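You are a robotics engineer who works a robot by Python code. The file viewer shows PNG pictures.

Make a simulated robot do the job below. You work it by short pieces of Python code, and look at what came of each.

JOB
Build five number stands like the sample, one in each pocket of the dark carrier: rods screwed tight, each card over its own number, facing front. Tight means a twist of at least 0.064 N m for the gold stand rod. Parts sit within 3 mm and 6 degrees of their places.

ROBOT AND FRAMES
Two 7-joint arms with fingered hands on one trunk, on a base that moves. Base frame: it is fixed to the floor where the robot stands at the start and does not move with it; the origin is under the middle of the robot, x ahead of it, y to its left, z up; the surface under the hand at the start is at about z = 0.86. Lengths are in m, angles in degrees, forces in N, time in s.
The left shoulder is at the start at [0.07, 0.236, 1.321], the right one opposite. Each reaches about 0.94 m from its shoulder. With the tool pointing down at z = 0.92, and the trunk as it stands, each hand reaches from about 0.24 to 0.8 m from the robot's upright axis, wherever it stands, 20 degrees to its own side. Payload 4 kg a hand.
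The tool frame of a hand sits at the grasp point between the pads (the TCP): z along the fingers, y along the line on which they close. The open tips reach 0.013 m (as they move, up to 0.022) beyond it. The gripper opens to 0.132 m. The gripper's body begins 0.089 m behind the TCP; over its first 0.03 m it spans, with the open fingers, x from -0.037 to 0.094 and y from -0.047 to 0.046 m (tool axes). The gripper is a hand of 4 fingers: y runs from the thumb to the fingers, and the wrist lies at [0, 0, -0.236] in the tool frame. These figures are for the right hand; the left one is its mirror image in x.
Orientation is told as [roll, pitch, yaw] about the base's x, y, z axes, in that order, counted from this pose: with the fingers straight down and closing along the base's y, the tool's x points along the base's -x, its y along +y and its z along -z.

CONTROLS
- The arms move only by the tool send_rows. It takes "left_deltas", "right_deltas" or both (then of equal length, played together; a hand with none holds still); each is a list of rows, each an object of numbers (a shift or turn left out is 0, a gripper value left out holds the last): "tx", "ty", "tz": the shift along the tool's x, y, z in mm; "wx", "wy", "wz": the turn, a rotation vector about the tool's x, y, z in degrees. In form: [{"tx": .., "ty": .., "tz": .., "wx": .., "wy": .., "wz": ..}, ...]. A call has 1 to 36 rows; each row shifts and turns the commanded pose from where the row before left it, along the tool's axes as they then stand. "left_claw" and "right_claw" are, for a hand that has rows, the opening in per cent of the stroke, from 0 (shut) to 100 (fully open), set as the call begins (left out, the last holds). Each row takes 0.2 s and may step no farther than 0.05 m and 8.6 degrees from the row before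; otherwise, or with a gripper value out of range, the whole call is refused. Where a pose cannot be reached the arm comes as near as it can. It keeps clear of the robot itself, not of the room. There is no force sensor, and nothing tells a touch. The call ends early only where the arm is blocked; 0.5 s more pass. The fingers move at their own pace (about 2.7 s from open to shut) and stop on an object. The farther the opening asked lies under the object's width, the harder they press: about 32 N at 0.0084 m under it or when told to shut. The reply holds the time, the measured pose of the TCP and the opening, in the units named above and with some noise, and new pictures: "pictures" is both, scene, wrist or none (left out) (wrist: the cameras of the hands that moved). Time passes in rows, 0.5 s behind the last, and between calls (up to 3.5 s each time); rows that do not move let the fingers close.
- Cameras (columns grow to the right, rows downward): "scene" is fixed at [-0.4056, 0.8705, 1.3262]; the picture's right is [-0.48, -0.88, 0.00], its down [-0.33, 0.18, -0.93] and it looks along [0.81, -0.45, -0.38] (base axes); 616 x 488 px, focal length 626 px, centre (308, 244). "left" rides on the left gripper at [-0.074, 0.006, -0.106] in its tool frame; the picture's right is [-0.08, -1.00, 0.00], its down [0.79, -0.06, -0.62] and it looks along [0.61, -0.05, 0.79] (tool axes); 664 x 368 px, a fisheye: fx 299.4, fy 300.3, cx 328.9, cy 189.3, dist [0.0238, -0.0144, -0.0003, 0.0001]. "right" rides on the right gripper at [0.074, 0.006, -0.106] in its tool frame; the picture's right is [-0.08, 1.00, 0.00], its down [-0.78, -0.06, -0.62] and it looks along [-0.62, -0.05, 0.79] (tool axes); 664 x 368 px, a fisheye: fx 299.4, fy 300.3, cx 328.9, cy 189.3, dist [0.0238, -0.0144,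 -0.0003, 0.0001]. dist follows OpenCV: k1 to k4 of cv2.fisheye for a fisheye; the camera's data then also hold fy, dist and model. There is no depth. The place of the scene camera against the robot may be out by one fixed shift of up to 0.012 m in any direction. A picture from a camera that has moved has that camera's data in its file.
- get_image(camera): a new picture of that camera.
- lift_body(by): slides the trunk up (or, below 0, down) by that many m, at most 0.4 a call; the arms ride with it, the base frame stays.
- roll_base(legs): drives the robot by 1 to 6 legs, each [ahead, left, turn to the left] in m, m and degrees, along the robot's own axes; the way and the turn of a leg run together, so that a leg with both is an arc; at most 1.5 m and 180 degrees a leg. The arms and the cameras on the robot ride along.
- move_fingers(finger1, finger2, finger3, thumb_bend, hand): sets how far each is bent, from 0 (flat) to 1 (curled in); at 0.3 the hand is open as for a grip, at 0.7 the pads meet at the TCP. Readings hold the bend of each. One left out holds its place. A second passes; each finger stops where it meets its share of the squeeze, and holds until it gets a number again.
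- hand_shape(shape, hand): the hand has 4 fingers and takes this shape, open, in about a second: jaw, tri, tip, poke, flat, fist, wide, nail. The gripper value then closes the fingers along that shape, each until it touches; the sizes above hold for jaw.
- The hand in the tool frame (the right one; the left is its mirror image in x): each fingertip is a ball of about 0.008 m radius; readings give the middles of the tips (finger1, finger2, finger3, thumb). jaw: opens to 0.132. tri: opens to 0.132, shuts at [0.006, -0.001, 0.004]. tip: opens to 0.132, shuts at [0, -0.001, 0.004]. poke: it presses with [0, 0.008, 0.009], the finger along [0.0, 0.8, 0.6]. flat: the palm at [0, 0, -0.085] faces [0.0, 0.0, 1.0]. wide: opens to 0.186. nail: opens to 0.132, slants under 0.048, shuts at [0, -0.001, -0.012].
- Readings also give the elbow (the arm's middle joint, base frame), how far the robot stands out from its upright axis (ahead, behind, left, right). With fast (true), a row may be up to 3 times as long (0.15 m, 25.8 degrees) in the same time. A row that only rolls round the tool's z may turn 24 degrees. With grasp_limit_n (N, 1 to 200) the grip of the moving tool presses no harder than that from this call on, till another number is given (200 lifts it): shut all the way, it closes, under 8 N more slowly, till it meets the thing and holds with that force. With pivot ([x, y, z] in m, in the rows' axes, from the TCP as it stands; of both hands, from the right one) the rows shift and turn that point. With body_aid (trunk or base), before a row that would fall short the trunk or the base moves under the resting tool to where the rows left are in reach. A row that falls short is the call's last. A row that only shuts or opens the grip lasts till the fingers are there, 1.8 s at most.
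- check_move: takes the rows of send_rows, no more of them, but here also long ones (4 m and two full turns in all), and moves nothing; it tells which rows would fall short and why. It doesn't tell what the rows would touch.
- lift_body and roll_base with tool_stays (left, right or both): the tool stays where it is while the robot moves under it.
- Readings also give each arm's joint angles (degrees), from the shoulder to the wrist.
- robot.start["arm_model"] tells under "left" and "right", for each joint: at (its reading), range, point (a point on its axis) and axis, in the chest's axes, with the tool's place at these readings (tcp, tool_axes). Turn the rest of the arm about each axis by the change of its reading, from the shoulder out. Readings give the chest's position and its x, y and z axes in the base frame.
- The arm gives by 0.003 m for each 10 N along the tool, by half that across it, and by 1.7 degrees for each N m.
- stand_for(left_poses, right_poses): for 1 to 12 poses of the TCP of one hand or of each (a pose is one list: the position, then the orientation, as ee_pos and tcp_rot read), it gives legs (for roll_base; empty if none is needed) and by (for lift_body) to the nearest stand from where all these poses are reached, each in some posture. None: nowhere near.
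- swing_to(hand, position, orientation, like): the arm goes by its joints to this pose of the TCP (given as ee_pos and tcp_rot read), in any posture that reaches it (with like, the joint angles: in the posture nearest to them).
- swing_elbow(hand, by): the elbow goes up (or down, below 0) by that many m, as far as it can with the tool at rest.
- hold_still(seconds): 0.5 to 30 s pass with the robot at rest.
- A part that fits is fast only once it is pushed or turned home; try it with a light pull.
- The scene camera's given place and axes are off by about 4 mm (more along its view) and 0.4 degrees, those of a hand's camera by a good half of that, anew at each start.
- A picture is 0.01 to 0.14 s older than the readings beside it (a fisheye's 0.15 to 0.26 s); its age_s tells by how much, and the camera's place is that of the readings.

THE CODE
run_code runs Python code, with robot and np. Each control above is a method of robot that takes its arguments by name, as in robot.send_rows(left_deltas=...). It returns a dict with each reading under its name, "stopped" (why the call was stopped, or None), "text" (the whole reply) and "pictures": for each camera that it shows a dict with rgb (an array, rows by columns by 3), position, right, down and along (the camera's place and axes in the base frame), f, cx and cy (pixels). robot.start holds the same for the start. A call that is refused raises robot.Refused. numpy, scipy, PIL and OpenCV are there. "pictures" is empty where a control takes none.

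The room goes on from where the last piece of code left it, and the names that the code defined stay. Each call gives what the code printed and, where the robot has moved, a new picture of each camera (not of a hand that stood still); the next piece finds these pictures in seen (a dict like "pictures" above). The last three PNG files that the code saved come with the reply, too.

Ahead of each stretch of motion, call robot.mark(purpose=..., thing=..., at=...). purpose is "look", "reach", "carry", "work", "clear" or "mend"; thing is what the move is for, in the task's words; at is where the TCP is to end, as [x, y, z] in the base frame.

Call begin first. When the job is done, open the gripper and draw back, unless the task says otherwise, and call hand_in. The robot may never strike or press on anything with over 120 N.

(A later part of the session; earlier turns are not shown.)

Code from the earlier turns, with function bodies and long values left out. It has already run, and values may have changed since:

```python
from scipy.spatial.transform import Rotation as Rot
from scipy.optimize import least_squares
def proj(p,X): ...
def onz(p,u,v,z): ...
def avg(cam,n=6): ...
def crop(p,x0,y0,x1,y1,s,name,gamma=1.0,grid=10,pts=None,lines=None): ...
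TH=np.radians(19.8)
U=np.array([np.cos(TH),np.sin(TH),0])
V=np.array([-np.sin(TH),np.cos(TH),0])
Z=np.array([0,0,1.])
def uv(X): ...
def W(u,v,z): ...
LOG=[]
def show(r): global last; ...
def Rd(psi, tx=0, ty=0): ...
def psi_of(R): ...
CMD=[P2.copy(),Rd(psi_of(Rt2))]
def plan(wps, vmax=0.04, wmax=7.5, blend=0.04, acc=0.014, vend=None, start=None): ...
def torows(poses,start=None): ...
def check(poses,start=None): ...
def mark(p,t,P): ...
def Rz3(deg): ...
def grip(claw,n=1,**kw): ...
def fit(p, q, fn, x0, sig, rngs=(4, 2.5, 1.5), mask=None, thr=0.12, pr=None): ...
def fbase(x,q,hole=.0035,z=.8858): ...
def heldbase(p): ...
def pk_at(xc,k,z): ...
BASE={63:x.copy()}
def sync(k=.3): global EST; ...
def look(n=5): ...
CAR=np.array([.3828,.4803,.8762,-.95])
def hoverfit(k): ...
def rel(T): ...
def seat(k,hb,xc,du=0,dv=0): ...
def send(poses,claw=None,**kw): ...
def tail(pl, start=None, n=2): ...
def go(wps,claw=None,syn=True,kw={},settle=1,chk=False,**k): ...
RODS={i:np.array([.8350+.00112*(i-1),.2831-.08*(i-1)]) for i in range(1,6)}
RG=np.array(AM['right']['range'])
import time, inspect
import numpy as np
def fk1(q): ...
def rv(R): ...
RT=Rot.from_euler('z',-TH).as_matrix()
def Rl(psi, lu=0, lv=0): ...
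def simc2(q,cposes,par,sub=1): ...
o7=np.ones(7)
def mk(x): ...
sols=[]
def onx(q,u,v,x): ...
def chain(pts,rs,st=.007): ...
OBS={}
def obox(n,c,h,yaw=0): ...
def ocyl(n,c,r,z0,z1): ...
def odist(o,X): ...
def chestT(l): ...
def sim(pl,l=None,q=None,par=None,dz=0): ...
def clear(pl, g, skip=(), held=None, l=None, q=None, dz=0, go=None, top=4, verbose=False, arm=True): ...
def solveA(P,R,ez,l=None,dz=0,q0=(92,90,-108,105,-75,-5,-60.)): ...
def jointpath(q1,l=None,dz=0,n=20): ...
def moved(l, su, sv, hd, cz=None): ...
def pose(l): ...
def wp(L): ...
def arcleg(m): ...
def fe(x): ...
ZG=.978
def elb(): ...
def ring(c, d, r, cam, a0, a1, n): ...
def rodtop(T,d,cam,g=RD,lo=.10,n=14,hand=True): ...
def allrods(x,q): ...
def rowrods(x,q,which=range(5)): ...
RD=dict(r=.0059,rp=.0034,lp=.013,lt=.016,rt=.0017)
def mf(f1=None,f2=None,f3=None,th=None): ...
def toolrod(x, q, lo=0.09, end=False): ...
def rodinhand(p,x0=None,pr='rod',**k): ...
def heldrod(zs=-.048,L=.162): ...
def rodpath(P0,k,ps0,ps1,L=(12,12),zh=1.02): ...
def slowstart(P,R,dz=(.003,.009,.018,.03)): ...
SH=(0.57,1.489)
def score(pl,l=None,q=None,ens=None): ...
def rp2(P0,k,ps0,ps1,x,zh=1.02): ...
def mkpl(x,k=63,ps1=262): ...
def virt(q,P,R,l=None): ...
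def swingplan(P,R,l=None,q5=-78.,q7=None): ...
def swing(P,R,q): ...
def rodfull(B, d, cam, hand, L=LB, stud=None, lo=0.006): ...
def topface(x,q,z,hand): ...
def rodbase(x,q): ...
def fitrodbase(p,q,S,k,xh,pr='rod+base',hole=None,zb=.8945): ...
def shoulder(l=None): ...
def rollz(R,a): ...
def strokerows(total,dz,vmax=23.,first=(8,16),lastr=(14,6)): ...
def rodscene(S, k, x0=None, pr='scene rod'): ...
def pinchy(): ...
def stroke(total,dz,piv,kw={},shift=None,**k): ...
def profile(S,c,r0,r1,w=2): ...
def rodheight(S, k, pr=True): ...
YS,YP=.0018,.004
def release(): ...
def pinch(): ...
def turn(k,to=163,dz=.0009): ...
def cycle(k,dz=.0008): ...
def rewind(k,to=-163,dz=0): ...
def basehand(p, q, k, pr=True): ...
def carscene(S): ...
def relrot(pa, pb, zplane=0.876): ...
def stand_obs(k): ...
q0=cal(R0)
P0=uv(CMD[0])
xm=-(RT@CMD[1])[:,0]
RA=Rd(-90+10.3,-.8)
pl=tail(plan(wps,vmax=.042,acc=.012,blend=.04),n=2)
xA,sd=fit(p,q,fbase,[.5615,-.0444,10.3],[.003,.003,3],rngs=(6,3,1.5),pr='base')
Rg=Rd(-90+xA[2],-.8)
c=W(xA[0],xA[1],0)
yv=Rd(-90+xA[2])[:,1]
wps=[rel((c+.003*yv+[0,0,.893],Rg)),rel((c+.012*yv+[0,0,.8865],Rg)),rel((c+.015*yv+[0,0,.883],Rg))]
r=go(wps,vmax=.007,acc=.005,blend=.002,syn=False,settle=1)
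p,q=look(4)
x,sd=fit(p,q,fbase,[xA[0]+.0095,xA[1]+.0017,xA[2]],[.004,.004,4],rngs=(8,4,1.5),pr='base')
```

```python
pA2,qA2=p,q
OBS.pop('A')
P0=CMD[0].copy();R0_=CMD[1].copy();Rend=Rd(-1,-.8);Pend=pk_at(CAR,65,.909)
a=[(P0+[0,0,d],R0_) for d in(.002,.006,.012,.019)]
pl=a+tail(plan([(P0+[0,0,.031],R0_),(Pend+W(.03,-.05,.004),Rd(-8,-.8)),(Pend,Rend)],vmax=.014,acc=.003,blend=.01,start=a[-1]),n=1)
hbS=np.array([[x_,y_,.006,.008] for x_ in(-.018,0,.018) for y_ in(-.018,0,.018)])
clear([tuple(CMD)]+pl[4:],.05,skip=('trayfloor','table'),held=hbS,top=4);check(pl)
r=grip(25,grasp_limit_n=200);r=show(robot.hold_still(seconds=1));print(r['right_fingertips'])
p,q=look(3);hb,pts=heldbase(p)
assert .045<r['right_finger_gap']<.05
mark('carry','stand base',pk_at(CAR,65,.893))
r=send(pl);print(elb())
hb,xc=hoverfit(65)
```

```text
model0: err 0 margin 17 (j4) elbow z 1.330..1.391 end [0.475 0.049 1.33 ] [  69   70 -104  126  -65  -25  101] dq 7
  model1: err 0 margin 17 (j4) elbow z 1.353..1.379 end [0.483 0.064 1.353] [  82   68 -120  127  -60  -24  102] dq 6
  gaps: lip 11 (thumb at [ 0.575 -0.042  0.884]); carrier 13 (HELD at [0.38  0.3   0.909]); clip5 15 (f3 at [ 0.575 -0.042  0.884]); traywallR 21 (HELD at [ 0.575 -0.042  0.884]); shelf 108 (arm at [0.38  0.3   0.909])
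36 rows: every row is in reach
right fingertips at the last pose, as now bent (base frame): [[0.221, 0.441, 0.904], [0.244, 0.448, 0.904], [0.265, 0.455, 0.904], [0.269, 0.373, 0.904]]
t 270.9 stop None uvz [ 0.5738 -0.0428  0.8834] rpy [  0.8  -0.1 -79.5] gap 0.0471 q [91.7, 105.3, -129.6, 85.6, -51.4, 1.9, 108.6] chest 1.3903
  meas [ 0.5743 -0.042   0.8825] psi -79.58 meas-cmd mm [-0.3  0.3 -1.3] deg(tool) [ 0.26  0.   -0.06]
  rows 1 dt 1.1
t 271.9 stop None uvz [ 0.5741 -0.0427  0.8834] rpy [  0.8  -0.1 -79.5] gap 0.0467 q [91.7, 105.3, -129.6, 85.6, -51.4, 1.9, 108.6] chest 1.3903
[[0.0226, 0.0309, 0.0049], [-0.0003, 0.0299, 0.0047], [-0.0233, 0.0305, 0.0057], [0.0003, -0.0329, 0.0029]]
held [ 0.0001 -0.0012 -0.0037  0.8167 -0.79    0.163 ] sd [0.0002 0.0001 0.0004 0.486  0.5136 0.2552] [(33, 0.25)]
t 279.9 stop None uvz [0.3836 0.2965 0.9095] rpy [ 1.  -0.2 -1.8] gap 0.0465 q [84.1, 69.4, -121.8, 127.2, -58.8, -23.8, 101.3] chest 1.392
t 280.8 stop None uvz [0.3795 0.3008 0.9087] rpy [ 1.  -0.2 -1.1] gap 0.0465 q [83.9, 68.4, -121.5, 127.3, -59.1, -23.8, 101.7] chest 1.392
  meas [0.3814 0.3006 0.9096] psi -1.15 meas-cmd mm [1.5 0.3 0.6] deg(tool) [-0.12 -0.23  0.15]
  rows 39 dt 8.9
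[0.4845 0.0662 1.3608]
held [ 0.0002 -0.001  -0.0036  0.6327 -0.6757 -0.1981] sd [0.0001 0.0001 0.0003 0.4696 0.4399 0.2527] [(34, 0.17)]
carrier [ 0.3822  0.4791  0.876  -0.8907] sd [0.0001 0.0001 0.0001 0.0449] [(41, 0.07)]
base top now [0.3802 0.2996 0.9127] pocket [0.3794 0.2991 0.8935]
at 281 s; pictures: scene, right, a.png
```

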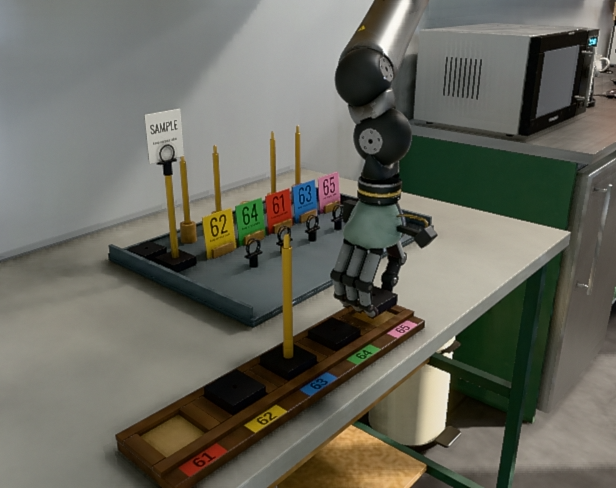

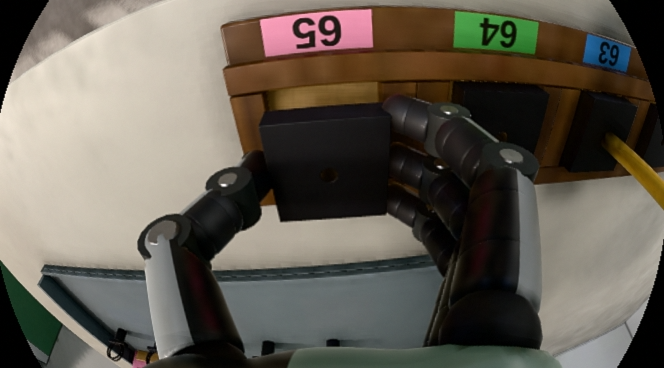

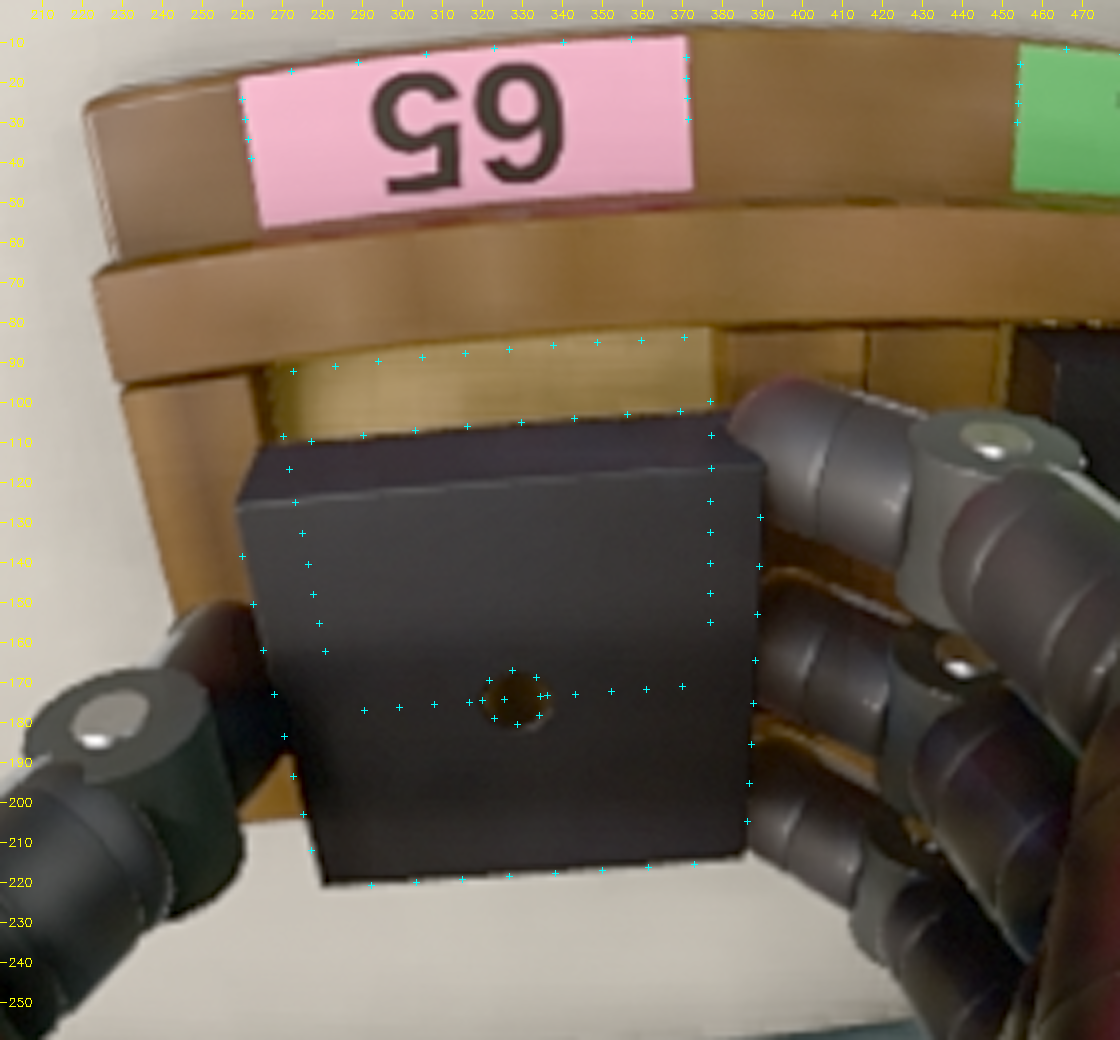

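```python
x=seat(65,hb,xc)
S=avg('scene',8);crop(S,320,280,430,350,9,'s.png',gamma=.6)
```

```text
t 282.2 stop None uvz [0.3791 0.3001 0.8975] rpy [ 0.5  0.4 -1.2] gap 0.0465 q [83.4, 66.8, -123.3, 125.2, -57.0, -23.4, 100.9] chest 1.3909
  meas [0.3787 0.3008 0.8982] psi -1.27 meas-cmd mm [-0.4  0.8  2.9] deg(tool) [-0.28  0.05  0.27]
  rows 6 dt 1.4
t 283.9 stop None uvz [0.379  0.2999 0.8966] rpy [ 0.7  0.3 -1.2] gap 0.0644 q [83.4, 67.1, -123.2, 125.2, -56.7, -23.4, 100.4] chest 1.3908
  meas [0.3787 0.2997 0.8968] psi -1.26 meas-cmd mm [-0.4 -0.2  1.5] deg(tool) [-0.39 -0.03  0.26]
  rows 1 dt 1.7
placed [ 0.3785  0.2981 -1.5708  0.8941] sd [0.0001 0.     0.1664 0.0002] [(39, 0.12)]
at 284 s; pictures: scene, right, a.png, s.png
```

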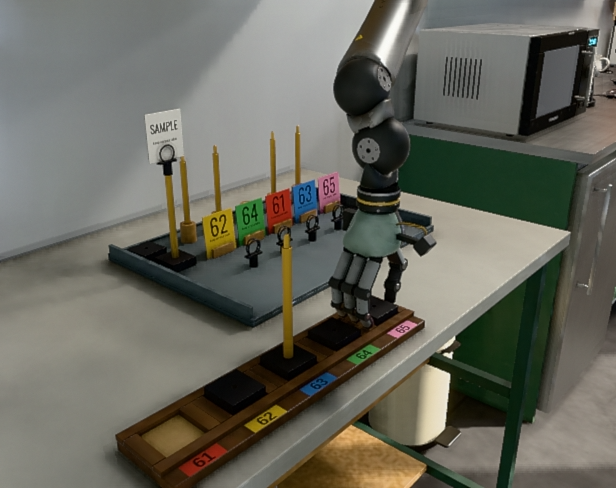

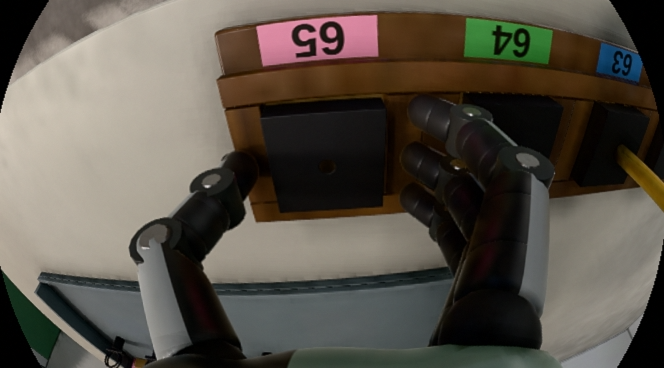

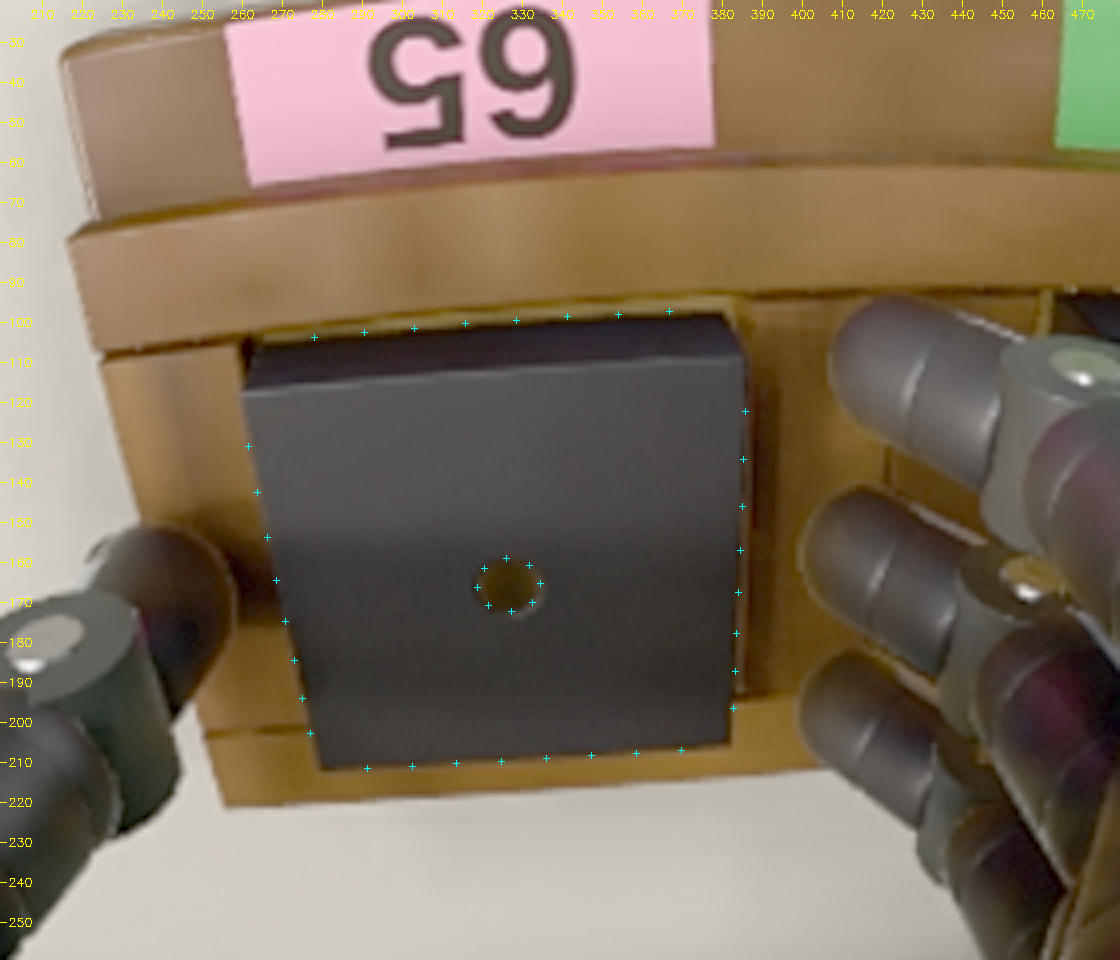

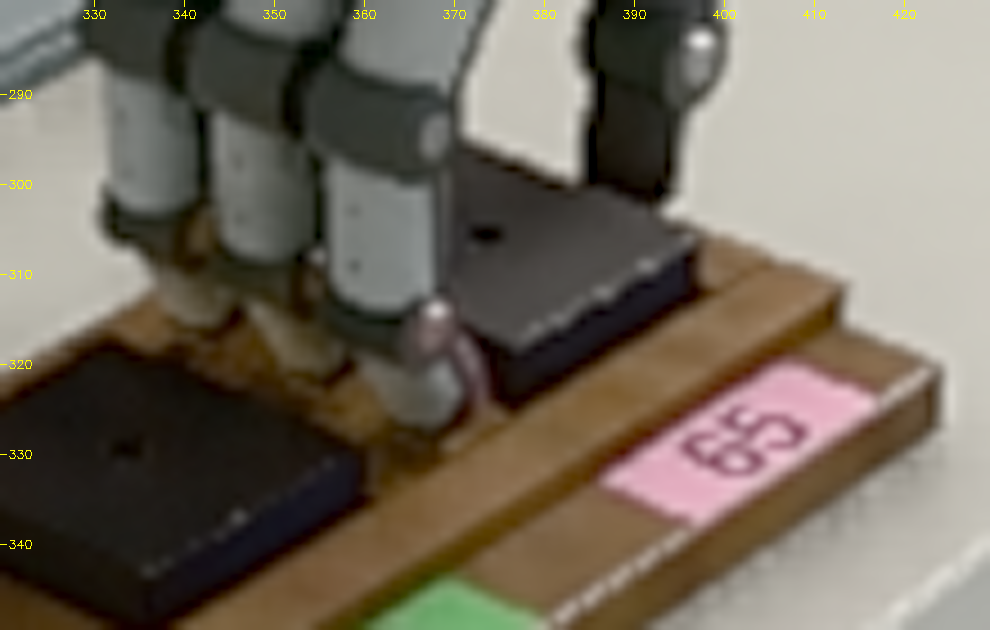

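```python
obox('base65',(*BASE[65][:2],.885),(.026,.026,.009),-1)
print(shoulder());sync();P0=uv(CMD[0])
DU=.11
u,v=RODS[2];pre=(u-DU-.055,v-YS,.981)
wps=[(CMD[0]+[0,0,.035],CMD[1]),(W(.50,.25,.975),Rl(0)),(W(*pre),Rl(0))]
pl=tail(plan(wps,vmax=.042,acc=.013,blend=.03),n=1);print(len(pl))
Q=clear([tuple(CMD)]+pl,.06,skip=('trayfloor','table','base65','carrier'),top=4);check(pl)
```

```text
[0.1479 0.1611 1.3909]
13
  model0: err 0 margin 13 (j5) elbow z 1.355..1.388 end [0.469 0.023 1.388] [  96   76 -116   78  -70    5   51] dq 9
  model1: err 0 margin 14 (j5) elbow z 1.355..1.398 end [0.47  0.026 1.398] [ 103   75 -126   79  -68    7   52] dq 9
  gaps: base64 14 (f3 at [0.379 0.3   0.896]); card62 46 (f3 at [0.671 0.201 0.981]); card64 46 (f3 at [0.671 0.201 0.981]); clip1 46 (f3 at [0.619 0.216 0.979]); shelf 77 (arm at [0.671 0.201 0.981])
13 rows: every row is in reach
right fingertips at the last pose, as now bent (base frame): [[0.528, 0.449, 0.975], [0.55, 0.455, 0.975], [0.572, 0.463, 0.975], [0.578, 0.379, 0.977]]
at 284 s; pictures: scene
```

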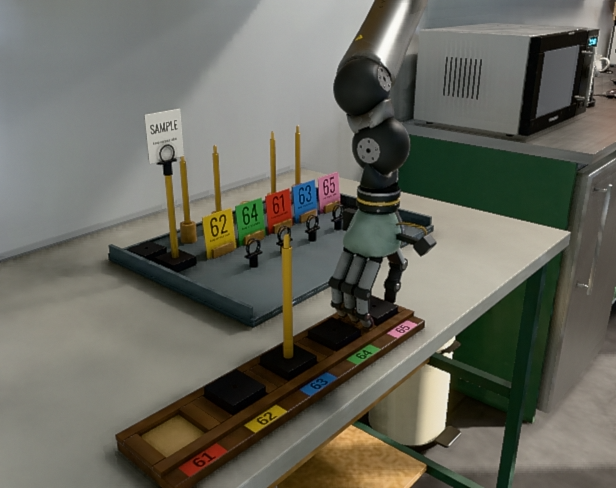

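```python
pairs2=[]
for i in range(5,len(LOG)-1):
    a,b=LOG[i],LOG[i+1];qa=np.array(a['right_joint angles']);qb=np.array(b['right_joint angles']);dt=b['clock']-a['clock']
    if np.abs(np.array(a['robot x, y, heading'])-b['robot x, y, heading'])[:2].max()>.005 or abs(a['chest position'][2]-b['chest position'][2])>.012: continue
    if i in(27,62,63,64) or abs(b['clock']-179.4)<.05 or abs(b['clock']-205.4)<.05: continue
    Pa,Ra,_,_=fk1(qa);Pb,Rb,ptsb,_=fk1(qb);mv=np.linalg.norm(Pb-Pa)
    if mv<.004 and abs(qa[6]-qb[6])<8: continue
    n=int(max(2,round((dt-.6)/.2)))
    # keep the roll's sense: split into tilt and roll
    z=np.array([0,0,-1.]);w=rv(Rb@Ra.T);ang=np.radians(qb[6]-qa[6])
    if abs(qa[6]-qb[6])>140:
        rl=np.arctan2(-(Rb@Ra.T)[1,0],(Rb@Ra.T)[0,0]);rl+=2*np.pi*np.round((ang-rl)/(2*np.pi));w=z*rl
    f=np.arange(1,n+1)/n;f=.5*f+.5*f*f*(3-2*f)
    pairs2.append((i,qa,qb,[(Pa+(Pb-Pa)*x,Rot.from_rotvec(w*x).as_matrix()@Ra) for x in f],ptsb[3]))
QN=RG.mean(1)
def step3(q,Pt,Rt,par):
    wt,kb,bw,kc,qn,ke=par;lo_,hi_=RG[:,0],RG[:,1]
    for it in range(2):
        p,t,pts,ax=fk1(q);d=p-pts
        J=np.vstack([(ax[:,[1,2,0]]*d[:,[2,0,1]]-ax[:,[2,0,1]]*d[:,[1,2,0]]).T,.3*ax.T]);e=np.r_[Pt-p,.3*rv(Rt@t.T)]
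        w=wt*(1+1e3*((q<=lo_+.3)|(q>=hi_-.3))*it);JW=J/w;Ji=JW.T@np.linalg.inv(JW@J.T+2e-5*np.eye(6));dq=np.degrees(Ji@e)
        if it==0:
            de=pts[3]-pts[:3];Je=np.r_[ax[:3,0]*de[:,1]-ax[:3,1]*de[:,0],0,0,0,0]
            g=(kb*(np.exp(-(q-lo_)/bw)-np.exp(-(hi_-q)/bw))+kc*(qn-q)-ke*Je)/wt;dq=dq+g-Ji@(J@g)
        dq*=min(1,30/max(np.abs(dq).max(),1e-9));q=np.clip(q+dq,lo_,hi_)
    return q
def simc3(q,cposes,par,sub=1):
    out=[]
    for P,R in cposes: q=step3(q,P,R,par);out.append(q)
    return np.array(out)
def mk3(x): return (np.exp(np.r_[x[0],x[1],x[2],x[3],x[4],0,x[5]]),np.exp(x[6]),12*np.exp(x[7]),.01*np.abs(np.r_[x[8],x[9],x[10],0,x[11],x[9],x[12]]),QN+[30*x[14],0,30*x[15],0,0,0,0],x[13])
def res3(par):
    o=[];o1=[]
    for i,qa,qb,ps_,E in pairs2:
        q=simc3(qa,ps_,par)[-1];o.append(1000*(fk1(q)[2][3]-E)[2]);o1.append(q[0]-qb[0])
    return np.array(o),np.array(o1)
def rr3(x):
    a,b=res3(mk3(x));return np.r_[a/6,b/5,x[:6]*.7,x[7],x[8:14]*.15,x[14:]*.5]
t0=time.time();print(len(pairs2))
s3=least_squares(rr3,np.r_[np.zeros(6),1.5,0,1,1,1,1,.3,0,0,0],loss='soft_l1',max_nfev=18)
a,b=res3(mk3(s3.x));print(np.round(s3.x,2),round(np.sqrt((a**2).mean()),1));print([(p[0],int(round(x))) for p,x in zip(pairs2,a)]);print(np.round(b).astype(int),time.time()-t0)
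```

```text
57
[-0.56  0.36 -0.16 -0.   -0.05 -0.48  3.61 -1.03  1.1   1.19 -0.21 -0.    0.11  0.5   0.91 -0.56] 6.1
[(5, -2), (6, 1), (8, -4), (9, 1), (10, 4), (11, 0), (16, 0), (17, 1), (18, 1), (20, -4), (23, 1), (26, 3), (28, 3), (29, 1), (31, -1), (32, 4), (35, 2), (37, 0), (38, 0), (39, 1), (41, 2), (42, -1), (44, -3), (45, 0), (46, 1), (48, -26), (49, -2), (51, -2), (52, -15), (53, 0), (56, 0), (57, 0), (58, 2), (59, 6), (65, 5), (70, -1), (81, 4), (83, -10), (85, 15), (86, -3), (87, 14), (88, 4), (91, 9), (93, -2), (95, -3), (97, 4), (99, 5), (101, 9), (103, 5), (105, 7), (106, 1), (110, -3), (112, 7), (113, -4), (116, -8), (117, -1), (118, -4)]
[-2  1 -3  0  4  0  0 -1 -1  3  0 -1  1 -1  1 -5 -6 -1  0  0  2 -1 -2  0  0  9  1 -1  6  0  0  1  1  2 -2 -1 -2 -2  3 -1  3  1  2  0 -1  1  1  2  1  2  0 -1 -4
  3 -4  0 -2] 148.81056451797485
at 284 s; pictures: none, as the robot has not moved
```

```python
M3=['m3',mk3(s3.x)];ENS=[M3,mk(sols[0]),(o7,1,0,2e-5,0,10)]
_simc2=globals().get('_simc2',simc2)
def simc2(q,cp,par,sub=1): return simc3(q,cp,par[1]) if isinstance(par,list) else _simc2(q,cp,par,sub)
def shifted(l,du,dv):
    s=shoulder(l);return moved(l,s[0]+du,s[1]+dv,l['robot x, y, heading'][2]-np.degrees(TH))
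def liftrod(P,R0,psi,lean=(10,13),rise=.097):
    u,v,z=uv(P);a=slowstart(P,R0,dz=(.003,.010,.021))
    return a+plan(wp([(u,v,z+.047,psi,0,0),(u-.045,v+.0,z+rise,psi,*lean)]),vmax=.026,acc=.013,blend=.008,start=a[-1])
for dv in(0,-.06):
  for cz in(0,-.03):
    l0=dict(last);l0['chest position']=np.array(last['chest position'])+[0,0,cz];l0['right_ee_pos']=np.array(last['right_ee_pos'])+[0,0,cz]
    pl=tail(plan([(CMD[0]+[0,0,.035],CMD[1]),(W(.50,.25,.975),Rl(0)),(W(pre[0],pre[1]-dv,pre[2]),Rl(0))],vmax=.042,acc=.013,blend=.03),n=1);out=[]
    for par in ENS:
        Q,err,PT=sim(pl,l0,None,par);m=shifted(virt(Q[-1],*pl[-1],l=l0),DU,dv)
        p2=tail(plan(wp([(u,v-YS,ZG,0)]),vmax=.02,acc=.008,start=pose(m)),n=2);p3=liftrod(*p2[-1],0)
        Q2,e2,PT2=sim(p2+p3,m,None,par);E=PT2[:,3];g=(np.hypot(np.maximum(SH[0]-E[:,0],0),np.maximum(SH[1]-E[:,2],0))-.053)
        out.append(f'pre {PT[-1,3,2]:.3f} grasp {E[len(p2)-1,2]:.3f} max {E[:,2].max():.3f} gap {1000*g.min():.0f} q2max {Q2[:,1].max():.0f} q1 {Q2[-1,0]:.0f} q3 {Q2[:,2].min():.0f} err {1000*e2.max():.0f}')
    print(dv,cz,' | '.join(out))
```

```text
0 0 pre 1.391 grasp 1.386 max 1.406 gap 30 q2max 93 q1 114 q3 -120 err 0 | pre 1.388 grasp 1.383 max 1.404 gap 32 q2max 93 q1 110 q3 -120 err 0 | pre 1.398 grasp 1.394 max 1.418 gap 18 q2max 93 q1 123 q3 -132 err 0
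0 -0.03 pre 1.372 grasp 1.372 max 1.390 gap 46 q2max 93 q1 127 q3 -125 err 0 | pre 1.368 grasp 1.367 max 1.390 gap 46 q2max 93 q1 128 q3 -127 err 0 | pre 1.382 grasp 1.382 max 1.404 gap 32 q2max 93 q1 136 q3 -136 err 0
-0.06 0 pre 1.394 grasp 1.385 max 1.412 gap 24 q2max 85 q1 111 q3 -120 err 0 | pre 1.391 grasp 1.383 max 1.411 gap 25 q2max 85 q1 108 q3 -121 err 0 | pre 1.403 grasp 1.394 max 1.419 gap 17 q2max 85 q1 113 q3 -127 err 0
-0.06 -0.03 pre 1.377 grasp 1.373 max 1.399 gap 37 q2max 85 q1 122 q3 -124 err 0 | pre 1.373 grasp 1.368 max 1.395 gap 41 q2max 85 q1 116 q3 -123 err 0 | pre 1.390 grasp 1.384 max 1.405 gap 31 q2max 85 q1 122 q3 -132 err 0
at 284 s; pictures: none, as the robot has not moved
```

```python
def roll(du,dv,turn=0.):
    s=shoulder();m=moved(last,s[0]+du,s[1]+dv,last['robot x, y, heading'][2]-np.degrees(TH)+turn);leg=arcleg(m);l0=last;t0=last['clock']
    r=robot.roll_base(legs=[leg]);show(r)
    # carry the commanded pose along with the base
    (x0,y0,h0),(x1,y1,h1)=l0['robot x, y, heading'],r['robot x, y, heading'];dR=Rz3(h1-h0)
    CMD[0]=dR@(CMD[0]-[x0,y0,0])+[x1,y1,0];CMD[1]=dR@CMD[1]
    print('  shoulder',np.round(shoulder(),3),'hd',round(h1-np.degrees(TH),1),'elbow',elb(),'cmd',uv(CMD[0]),'dt',round(r['clock']-t0,1))
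    if r['stopped']: print(r['text'])
    return r
def trunk(dz):
    z0=last['chest position'][2];r=show(robot.lift_body(by=float(dz)));CMD[0]=CMD[0]+[0,0,dz];return r
pl=plan([(CMD[0]+[0,0,.035],CMD[1]),(W(.50,.25,.985),Rl(0)),(W(pre[0],pre[1],pre[2]+.028),Rl(0))],vmax=.042,acc=.013,blend=.03)
mark('reach','stand rod',W(u,v,ZG))
r=send(pl,grasp_limit_n=18);print(elb())
trunk(-.028);print(elb())
assert elb()[2]<1.40 and last['right_joint angles'][0]>60
roll(DU,0)
```

```text
t 286.9 stop None uvz [0.6732 0.2022 1.0079] rpy [-0.3  0.1 -0.1] gap 0.0605 q [96.8, 77.1, -112.2, 79.4, -75.3, 4.2, 50.4] chest 1.3939
  meas [0.673  0.2017 1.0076] psi -0.14 meas-cmd mm [ 1.8  0.7 -1.4] deg(tool) [0.38 0.14 0.14]
  rows 12 dt 3.0
[0.4652 0.0221 1.3947]
t 287.9 stop None uvz [0.6728 0.1997 0.9802] rpy [-0.4  0.1 -0.1] gap 0.0605 q [99.9, 76.9, -116.3, 79.8, -74.2, 4.9, 50.9] chest 1.3656
[0.4697 0.0225 1.372 ]
t 289.7 stop None uvz [0.7829 0.2    0.9796] rpy [ 0.   0.3 -0.1] gap 0.0605 q [99.9, 77.1, -116.2, 80.0, -74.1, 5.0, 50.9] chest 1.3655
  shoulder [0.262 0.162 1.365] hd 47.7 elbow [0.5746 0.0213 1.3709] cmd [0.777  0.2035 0.981 ] dt 1.8
at 290 s; pictures: scene, right, left
```

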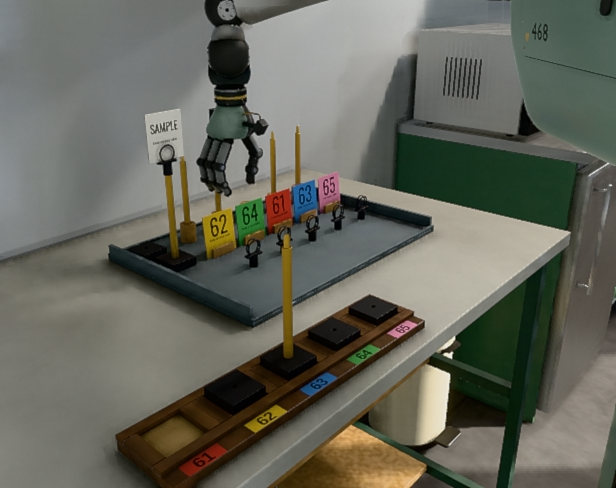

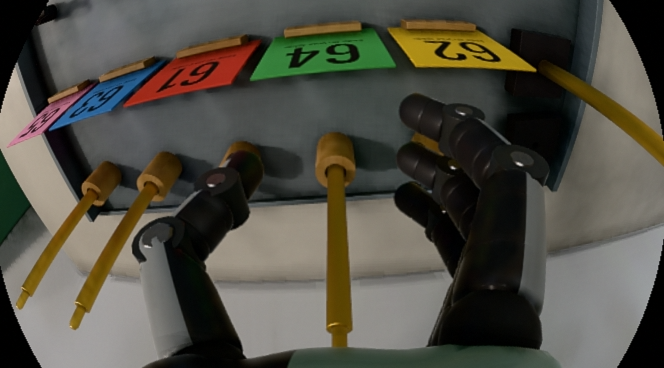

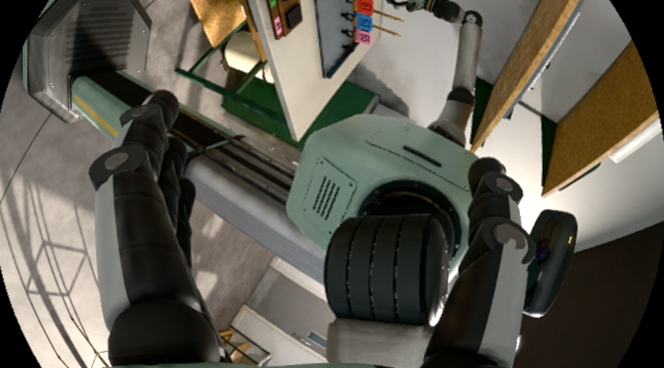

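```python
def traytrod(p,q,i,pr='rod in tray'):
    def f(x,q):
        cam=np.array(q['position']);T=W(x[0],x[1],x[2]);return np.vstack([rodtop(T,Z,cam,RD,lo=.11,n=20),ring(T-[0,0,.1222],Z,.015,cam,-120,120,14)])
    x,sd=fit(p,q,f,[*RODS[i],1.027],[.004,.004,.0015],rngs=(8,5,3,1.5),pr=pr);return x
sync(1);p,q=look(5);pK,qK=p,q;x=traytrod(p,q,2)
Rg=Rd(0);T=rel((W(x[0],x[1],ZG)-Rg@[0,YS,0],Rg))
pl=tail(plan([T],vmax=.016,acc=.007),n=2);g,mg,er,ez=score(pl);print(g,mg,ez);assert g.min()>.025
clear([tuple(CMD)]+pl,.031,arm=False)
send(pl,22);print(elb(),last['right_fingertips'])
p,q=look(5);xh=rodinhand(p);x=traytrod(p,q,2);print('rod in tool',np.round(1000*EST[1].T@(W(x[0],x[1],ZG-.0045)-EST[0]),1))
```

```text
rod in tray [0.836  0.2    1.0279] sd [0.0002 0.     0.0002] [(60, 0.13)]
[0.0661 0.0673 0.0673] [9.8784 9.8286 9.8129] [1.3699 1.3671 1.3672]
  gaps: rod2 5 (f2 at [0.836 0.198 0.978]); pin2 19 (palm at [0.836 0.198 0.978]); rod1 19 (f3 at [0.809 0.199 0.979]); card64 21 (f1 at [0.783 0.2   0.98 ]); shelf 232 (wrist at [0.783 0.2   0.98 ])
t 291.3 stop None uvz [0.8351 0.1982 0.9775] rpy [ 0.1  0.2 -0.1] gap 0.0281 q [96.7, 69.0, -117.0, 62.2, -72.5, 11.7, 42.2] chest 1.3656
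  meas [0.835  0.1982 0.9785] psi -0.23 meas-cmd mm [-1.   0.1  0.5] deg(tool) [0.06 0.12 0.23]
  rows 8 dt 1.6
[0.5922 0.065  1.3677] [[0.0218, 0.0219, 0.0046], [-0.0007, 0.0209, 0.0047], [-0.0228, 0.0225, 0.005], [0.0001, -0.0218, 0.0039]]
rod [ -0.0008   0.0032  -0.0495 -19.5974  -1.8029] sd [0.0003 0.     0.0003 7.6261 0.7439] [(58, 0.18)]
rod in tray [0.8369 0.2014 1.0264] sd [0.0002 0.     0.0001] [(69, 0.24)]
rod in tool [-1.8  3.2  4.5]
at 291 s; pictures: scene, right
```

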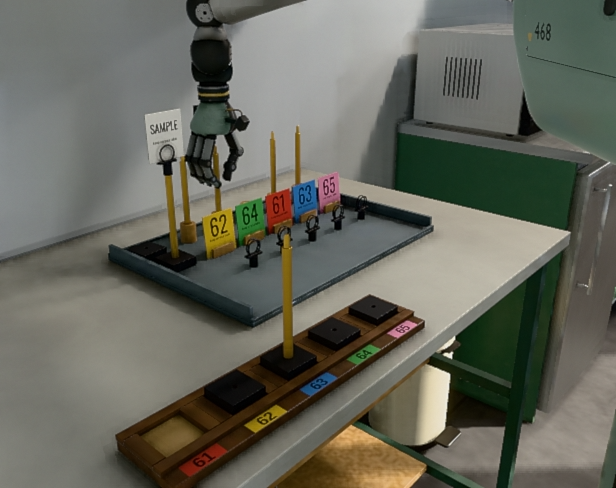

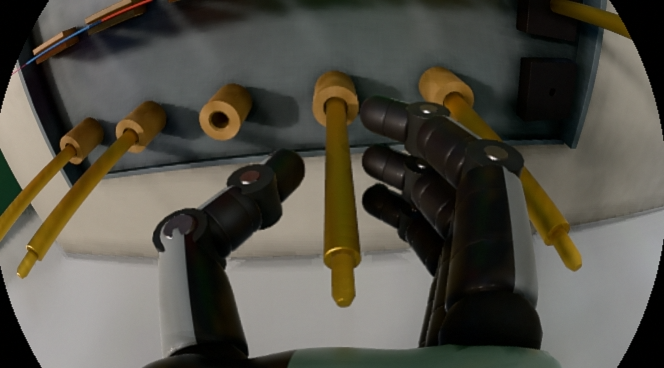

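```python
pE,qE=p,q
send([(CMD[0]+EST[1]@[-.0011,.001,0],CMD[1].copy())])
pinch();p,q=look(5);xh=rodinhand(p);print(pinchy())
y=pinchy();P1=CMD[0]-CMD[1]@[0,y-.0022,0]
pl=liftrod(P1,CMD[1],0);g,mg,er,ez=score(pl);print(g,mg,er,ez)
Q=clear([tuple(CMD)]+pl,.012,go=.029,skip=('rod2','pin2','hold2','trayfloor','table'),held=heldrod(),top=4)
m=shifted(virt(Q[-1],*pl[-1]),-.115,0);clear([pl[-1],pose(m)],.012,go=.029,skip=('rod2','pin2','hold2','trayfloor','table'),held=heldrod(),arm=False)
```

```text
t 292.0 stop None uvz [0.8368 0.2002 0.9786] rpy [-0.   0.2 -0.1] gap 0.0279 q [96.5, 68.6, -117.0, 61.5, -72.4, 11.9, 42.1] chest 1.3656
  meas [0.8373 0.2007 0.9785] psi -0.23 meas-cmd mm [0.5 1.5 0.5] deg(tool) [0.08 0.05 0.18]
  rows 1 dt 0.7
t 293.2 stop None uvz [0.8368 0.2004 0.9785] rpy [-0.   0.2 -0.1] gap 0.0237 q [96.5, 68.6, -117.0, 61.5, -72.4, 11.9, 42.1] chest 1.3656
  tips [[21.8, 21.9, 4.6], [1.1, 15.3, 5.2], [-22.8, 22.5, 5.0], [0.2, -9.6, 2.2]] [0.61, 0.66, 0.61, 0.7] fingers dt 1.2
rod [ 0.0012  0.0018 -0.0488 -4.9152  7.1129] sd [0.0004 0.     0.0003 8.59   0.903 ] [(45, 0.17)]
0.00315
[0.0484 0.0463 0.041 ] [5.8596 5.6735 5.6285] [0.0001 0.     0.    ] [1.3564 1.3556 1.3554]
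  model0: err 0 margin 6 (j5) elbow z 1.356..1.388 end [ 0.528 -0.062  1.356] [ 122   93 -117   93  -78    0   48] dq 11
  model1: err 0 margin 6 (j5) elbow z 1.356..1.390 end [ 0.528 -0.062  1.356] [ 124   93 -119   93  -78    0   48] dq 11
  gaps: rod1 21 (f2 at [0.837 0.2   0.978]); pin1 24 (f2 at [0.837 0.2   0.978]); shelf 46 (arm at [0.836 0.199 1.022]); hold3 55 (HELD at [0.837 0.199 0.981])
  gaps: card64 14 (HELD at [0.723 0.199 1.075]); card62 23 (HELD at [0.723 0.199 1.075]); clip2 52 (HELD at [0.677 0.199 1.075]); rod1 52 (HELD at [0.792 0.199 1.075]); shelf 146 (wrist at [0.792 0.199 1.075])
at 293 s; pictures: scene, right
```

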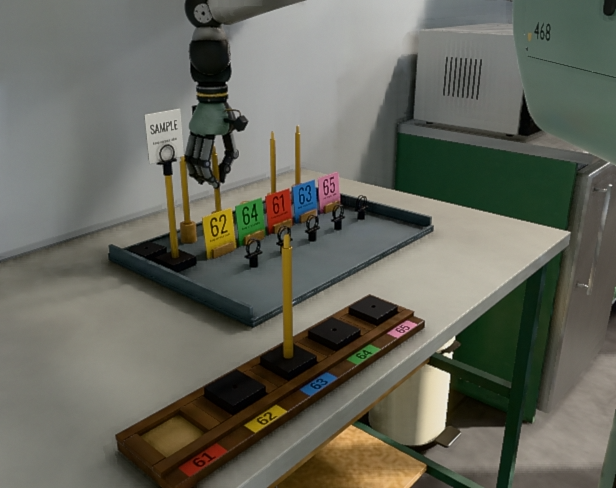

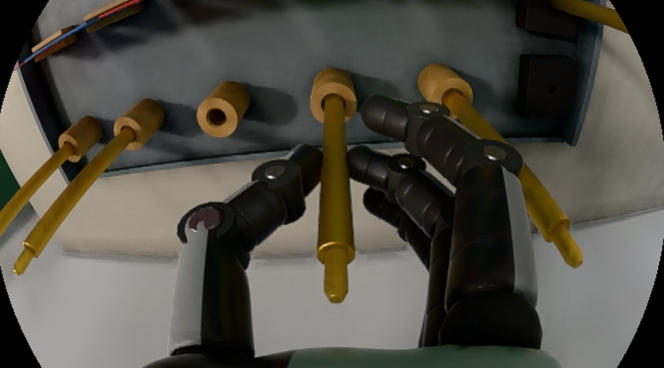

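```python
def plan6(start,wps,vmax=.035,wmax=7.5,rmax=22.,acc=.012,blend=.03,settle=2):
    # waypoints (u,v,z,psi,lu,lv); psi is taken as given, so long rolls keep their sense
    X=np.array([np.r_[w,0,0][:6] for w in [start]+list(wps)],float);D=np.diff(X,axis=0)
    d=np.maximum.reduce([np.linalg.norm(D[:,:3],axis=1),np.abs(D[:,3])*vmax/rmax,np.linalg.norm(D[:,4:],axis=1)*vmax/wmax,np.full(len(D),1e-6)])
    s=np.r_[0,np.cumsum(d)];L=s[-1];ss=np.linspace(0,L,600);I=lambda x:np.array([np.interp(x,s,X[:,k]) for k in range(6)]).T;XX=I(ss)
    for i in range(1,len(X)-1):
        b=min(blend,d[i-1]/2,d[i]/2);m=np.abs(ss-s[i])<b;t=((ss[m]-s[i]+b)/(2*b))[:,None];XX[m]=(1-t)**2*I(s[i]-b)+2*t*(1-t)*X[i]+t*t*I(s[i]+b)
    Ta=min(vmax/acc,np.sqrt(L/acc));vp=acc*Ta;T=L/vp+Ta;K=max(1,int(np.ceil(T-1e-6)));tt=np.arange(1,K+1)*T/K
    f=np.clip(np.where(tt<Ta,.5*acc*tt**2,np.where(tt>T-Ta,L-.5*acc*(T-tt)**2,vp*(tt-Ta/2))),0,L)
    Y=np.array([np.interp(f,ss,XX[:,k]) for k in range(6)]).T;pl=[(W(*y[:3]),Rl(*y[3:])) for y in Y]
    return tail(pl,n=settle) if settle and len(pl)>1 else pl
def cur6(P=None,R=None,near=None):
    P=CMD[0] if P is None else P;R=CMD[1] if R is None else R
    z=RT@R[:,2];a=np.degrees(np.arccos(np.clip(-z[2],-1,1)));h=z[:2]/max(np.linalg.norm(z[:2]),1e-12)*a
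    ps=psi_of(Rot.from_rotvec(np.radians(-h[0]*V+h[1]*U)).as_matrix().T@R)
    if near is not None: ps+=360*round((near-ps)/360)
    return np.r_[RT@P,ps,h]
def maxturn(pl): return max(np.linalg.norm([r_['wx'],r_['wy'],r_['wz']]) for r_ in torows(pl))
def liftrod(P,R0,psi,lean=(7,13),rise=.094,du=-.038):
    u,v,z=uv(P);a=slowstart(P,R0,dz=(.003,.010,.021))
    return a+plan(wp([(u,v,z+.047,psi,0,0),(u+du,v+.0,z+rise,psi,*lean)]),vmax=.026,acc=.013,blend=.008,start=a[-1])
pl=liftrod(P1,CMD[1],0);g,mg,er,ez=score(pl);print(g,mg,er,ez);assert g.min()>.03 and er.max()<.002
mark('carry','stand rod',W(*BASE[64][:2],1.0))
send(pl);print(elb());roll(-.115,0);sync(1)
for n in('rod2','pin2'): OBS.pop(n)
p,q=look(4);xh=rodinhand(p)
def topocket(k,psi1,xh,zh=1.0115):
    s=cur6(near=0);R1=Rl(psi1);e=np.array([xh[0],xh[1],0])+np.array([xh[3]*0,xh[4],0])/1000*.1;t=BASE[k][:2]-(RT@R1@e)[:2]
    return plan6(s,[(s[0]*.6+t[0]*.4+.01,s[1]*.55+t[1]*.45+.02,1.04,s[3]*.55+psi1*.45,2,6),(*t,zh+.016,psi1,0,0),(*t,zh,psi1,0,0)],vmax=.032,blend=.014)
pl=topocket(64,272,xh);print(len(pl),maxturn(pl));Q=clear([tuple(CMD)]+pl,.012,go=.029,skip=('trayfloor','table'),held=heldrod(L=.158),top=4);check(pl)
```

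```text
[0.0472 0.0436 0.0414] [5.7848 5.7745 5.7766] [0.0001 0.     0.    ] [1.3655 1.3654 1.3654]
t 295.4 stop None uvz [0.7979 0.1965 1.0728] rpy [13.  -7.2 -0.7] gap 0.022 q [109.6, 90.6, -107.2, 88.2, -78.0, 3.6, 45.7] chest 1.3656
  meas [0.7969 0.1989 1.0725] psi 0.96 meas-cmd mm [-2.   0.3  0.3] deg(tool) [ 0.05 -0.16 -0.15]
  rows 9 dt 2.2
[ 0.5345 -0.044   1.3674]
t 297.2 stop None uvz [0.6812 0.1974 1.0735] rpy [13.  -7.2 -0.8] gap 0.022 q [109.6, 90.5, -107.3, 88.1, -78.0, 3.7, 45.6] chest 1.3673
  shoulder [0.142 0.161 1.367] hd 47.8 elbow [ 0.4215 -0.0485  1.3658] cmd [0.686  0.1984 1.0721] dt 1.8
rod [   0.001     0.0056   -0.0486   -9.8347 -174.8358] sd [0.0004 0.0001 0.0003 8.228  2.4972] [(41, 0.19)]
18 21.38276532841344
  model0: err 0 margin 6 (j5) elbow z 1.368..1.422 end [0.487 0.136 1.42 ] [ 108   55 -122  128  -71   -2 -155] dq 4
  model1: err 0 margin 6 (j5) elbow z 1.368..1.414 end [0.488 0.132 1.407] [ 104   57 -117  127  -74   -2 -156] dq 6
  gaps: base64 5 (HELD at [0.391 0.389 1.011]); carrier 17 (HELD at [0.391 0.389 1.011]); clip1 28 (HELD at [0.63  0.25  1.057]); clip2 44 (HELD at [0.661 0.218 1.067]); shelf 55 (arm at [0.397 0.387 1.028])
18 rows: every row is in reach
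right fingertips at the last pose, as now bent (base frame): [[0.249, 0.527, 1.005], [0.253, 0.504, 1.006], [0.266, 0.484, 1.005], [0.231, 0.495, 1.008]]
at 297 s; pictures: scene, right, left
```

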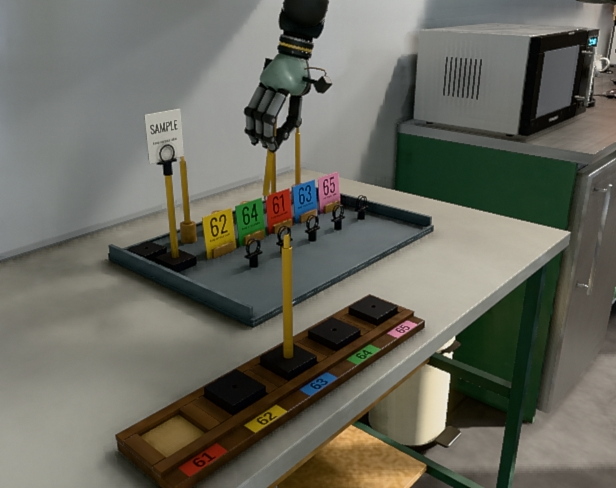

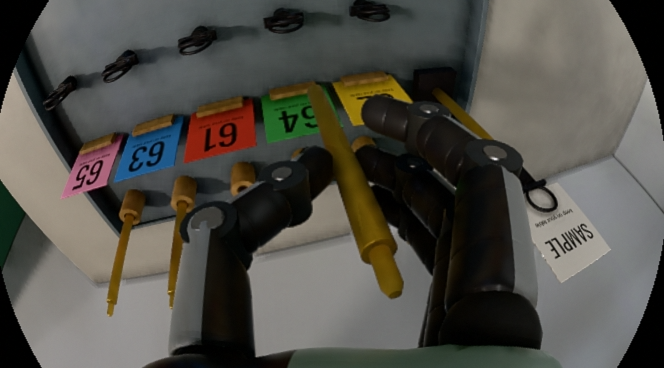

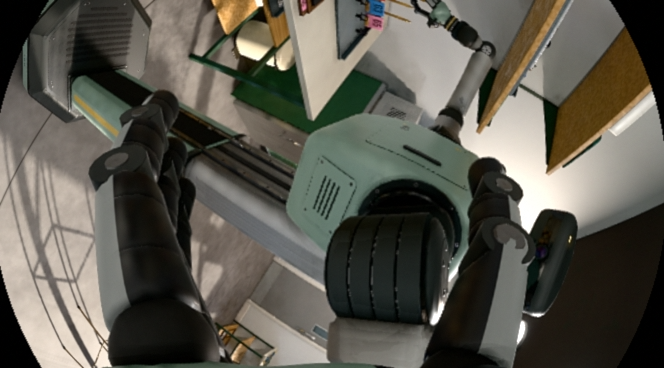

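```python
def rodR(psi,xh,usex=False):
    # tool orientation that holds the rod upright
    d=np.array([xh[3]/1000*usex,xh[4]/1000,1.]);d/=np.linalg.norm(d);ax=np.cross(d,[0,0,1.]);return Rd(psi)@Rot.from_rotvec(ax*np.arcsin(np.linalg.norm(ax))/max(np.linalg.norm(ax),1e-12)).as_matrix()
def topocket(k,psi1,xh,zh=1.0115):
    s=cur6(near=0);R1=rodR(psi1,xh);t=BASE[k][:2]-(RT@R1@[xh[0],xh[1],.0045])[:2];e=cur6(np.zeros(3),R1,near=psi1)
    return plan6(s,[(s[0]*.6+t[0]*.4+.01,s[1]*.55+t[1]*.45+.02,1.04,s[3]*.55+psi1*.45,2+e[4]/2,6+e[5]/2),(*t,zh+.016,*e[3:]),(*t,zh,*e[3:])],vmax=.032,blend=.014)
def heldrod2(xh,L=.158):
    d=np.array([0,xh[4]/1000,1.]);d/=np.linalg.norm(d);T=np.array([xh[0],xh[1],.0045])+d*(xh[2]-.0045);return np.array(chain([T-d*.014,T,T+d*(L-.004)],[.004,.006,.005]))
pl=topocket(64,268,xh,1.013);print(len(pl),maxturn(pl),RT@pl[-1][1]@[0,xh[4]/1000,1]);Q=clear([tuple(CMD)]+pl,.012,go=.029,skip=('trayfloor','table'),held=heldrod2(xh),top=4)
assert check(pl)['text'].startswith('every')
send(pl,fast=True);print(elb())
p,q=look(6);S=avg('scene',8);xh=rodinhand(p);x=fitrodbase(p,q,S,64,xh);print('TCP',uv(EST[0]))
```

```text
18 21.2149759665195 [ 0.      0.     -1.0152]
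  model0: err 0 margin 5 (j5) elbow z 1.368..1.443 end [0.482 0.191 1.443] [ 111   46 -126  135  -72  -11 -135] dq 7
  model1: err 0 margin 6 (j5) elbow z 1.368..1.461 end [0.48  0.193 1.45 ] [ 112   45 -128  135  -71  -11 -135] dq 7
  gaps: base64 10 (HELD at [0.373 0.389 1.013]); carrier 22 (HELD at [0.373 0.389 1.013]); clip1 28 (HELD at [0.617 0.259 1.054]); clip2 41 (HELD at [0.653 0.224 1.065]); shelf 43 (arm at [0.379 0.387 1.029])
18 rows: every row is in reach
right fingertips at the last pose, as now bent (base frame): [[0.235, 0.52, 1.011], [0.237, 0.497, 1.011], [0.249, 0.476, 1.011], [0.214, 0.489, 1.009]]
t 300.9 stop None uvz [0.3733 0.3868 1.0128] rpy [  9.9   0.  -91.8] gap 0.0219 q [106.6, 47.4, -121.1, 135.3, -75.9, -12.1, -135.6] chest 1.3687
  meas [0.3715 0.3893 1.0117] psi -91.85 meas-cmd mm [-1.6  0.2 -1.3] deg(tool) [ 0.11 -0.05 -0.15]
  rows 18 dt 3.7
[0.4872 0.1902 1.4275]
rod [   0.001     0.0058   -0.0491  -27.4045 -175.9749] sd [0.0004 0.0001 0.0003 8.5267 2.7739] [(37, 0.15)]
rod+base [ 0.3782  0.3882  0.9123  2.5285 27.1777  0.15    0.3784  0.3894 -0.8016  0.8937 -0.0014 -0.0001  0.0075] sd [0.0001 0.0002 0.0003 0.7941 2.3429 0.     0.0001 0.0002 0.2904 0.0005 0.0001 0.0003 0.0005] [(88, 0.25), (61, 0.15)]
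  stud end - hole (mm) [-0.2 -1.4 11.1] tilt mrad [ 3. 27.] hole px [311.3  83.3]
TCP [0.3724 0.388  1.0123]
at 301 s; pictures: scene, right, fit.png
```

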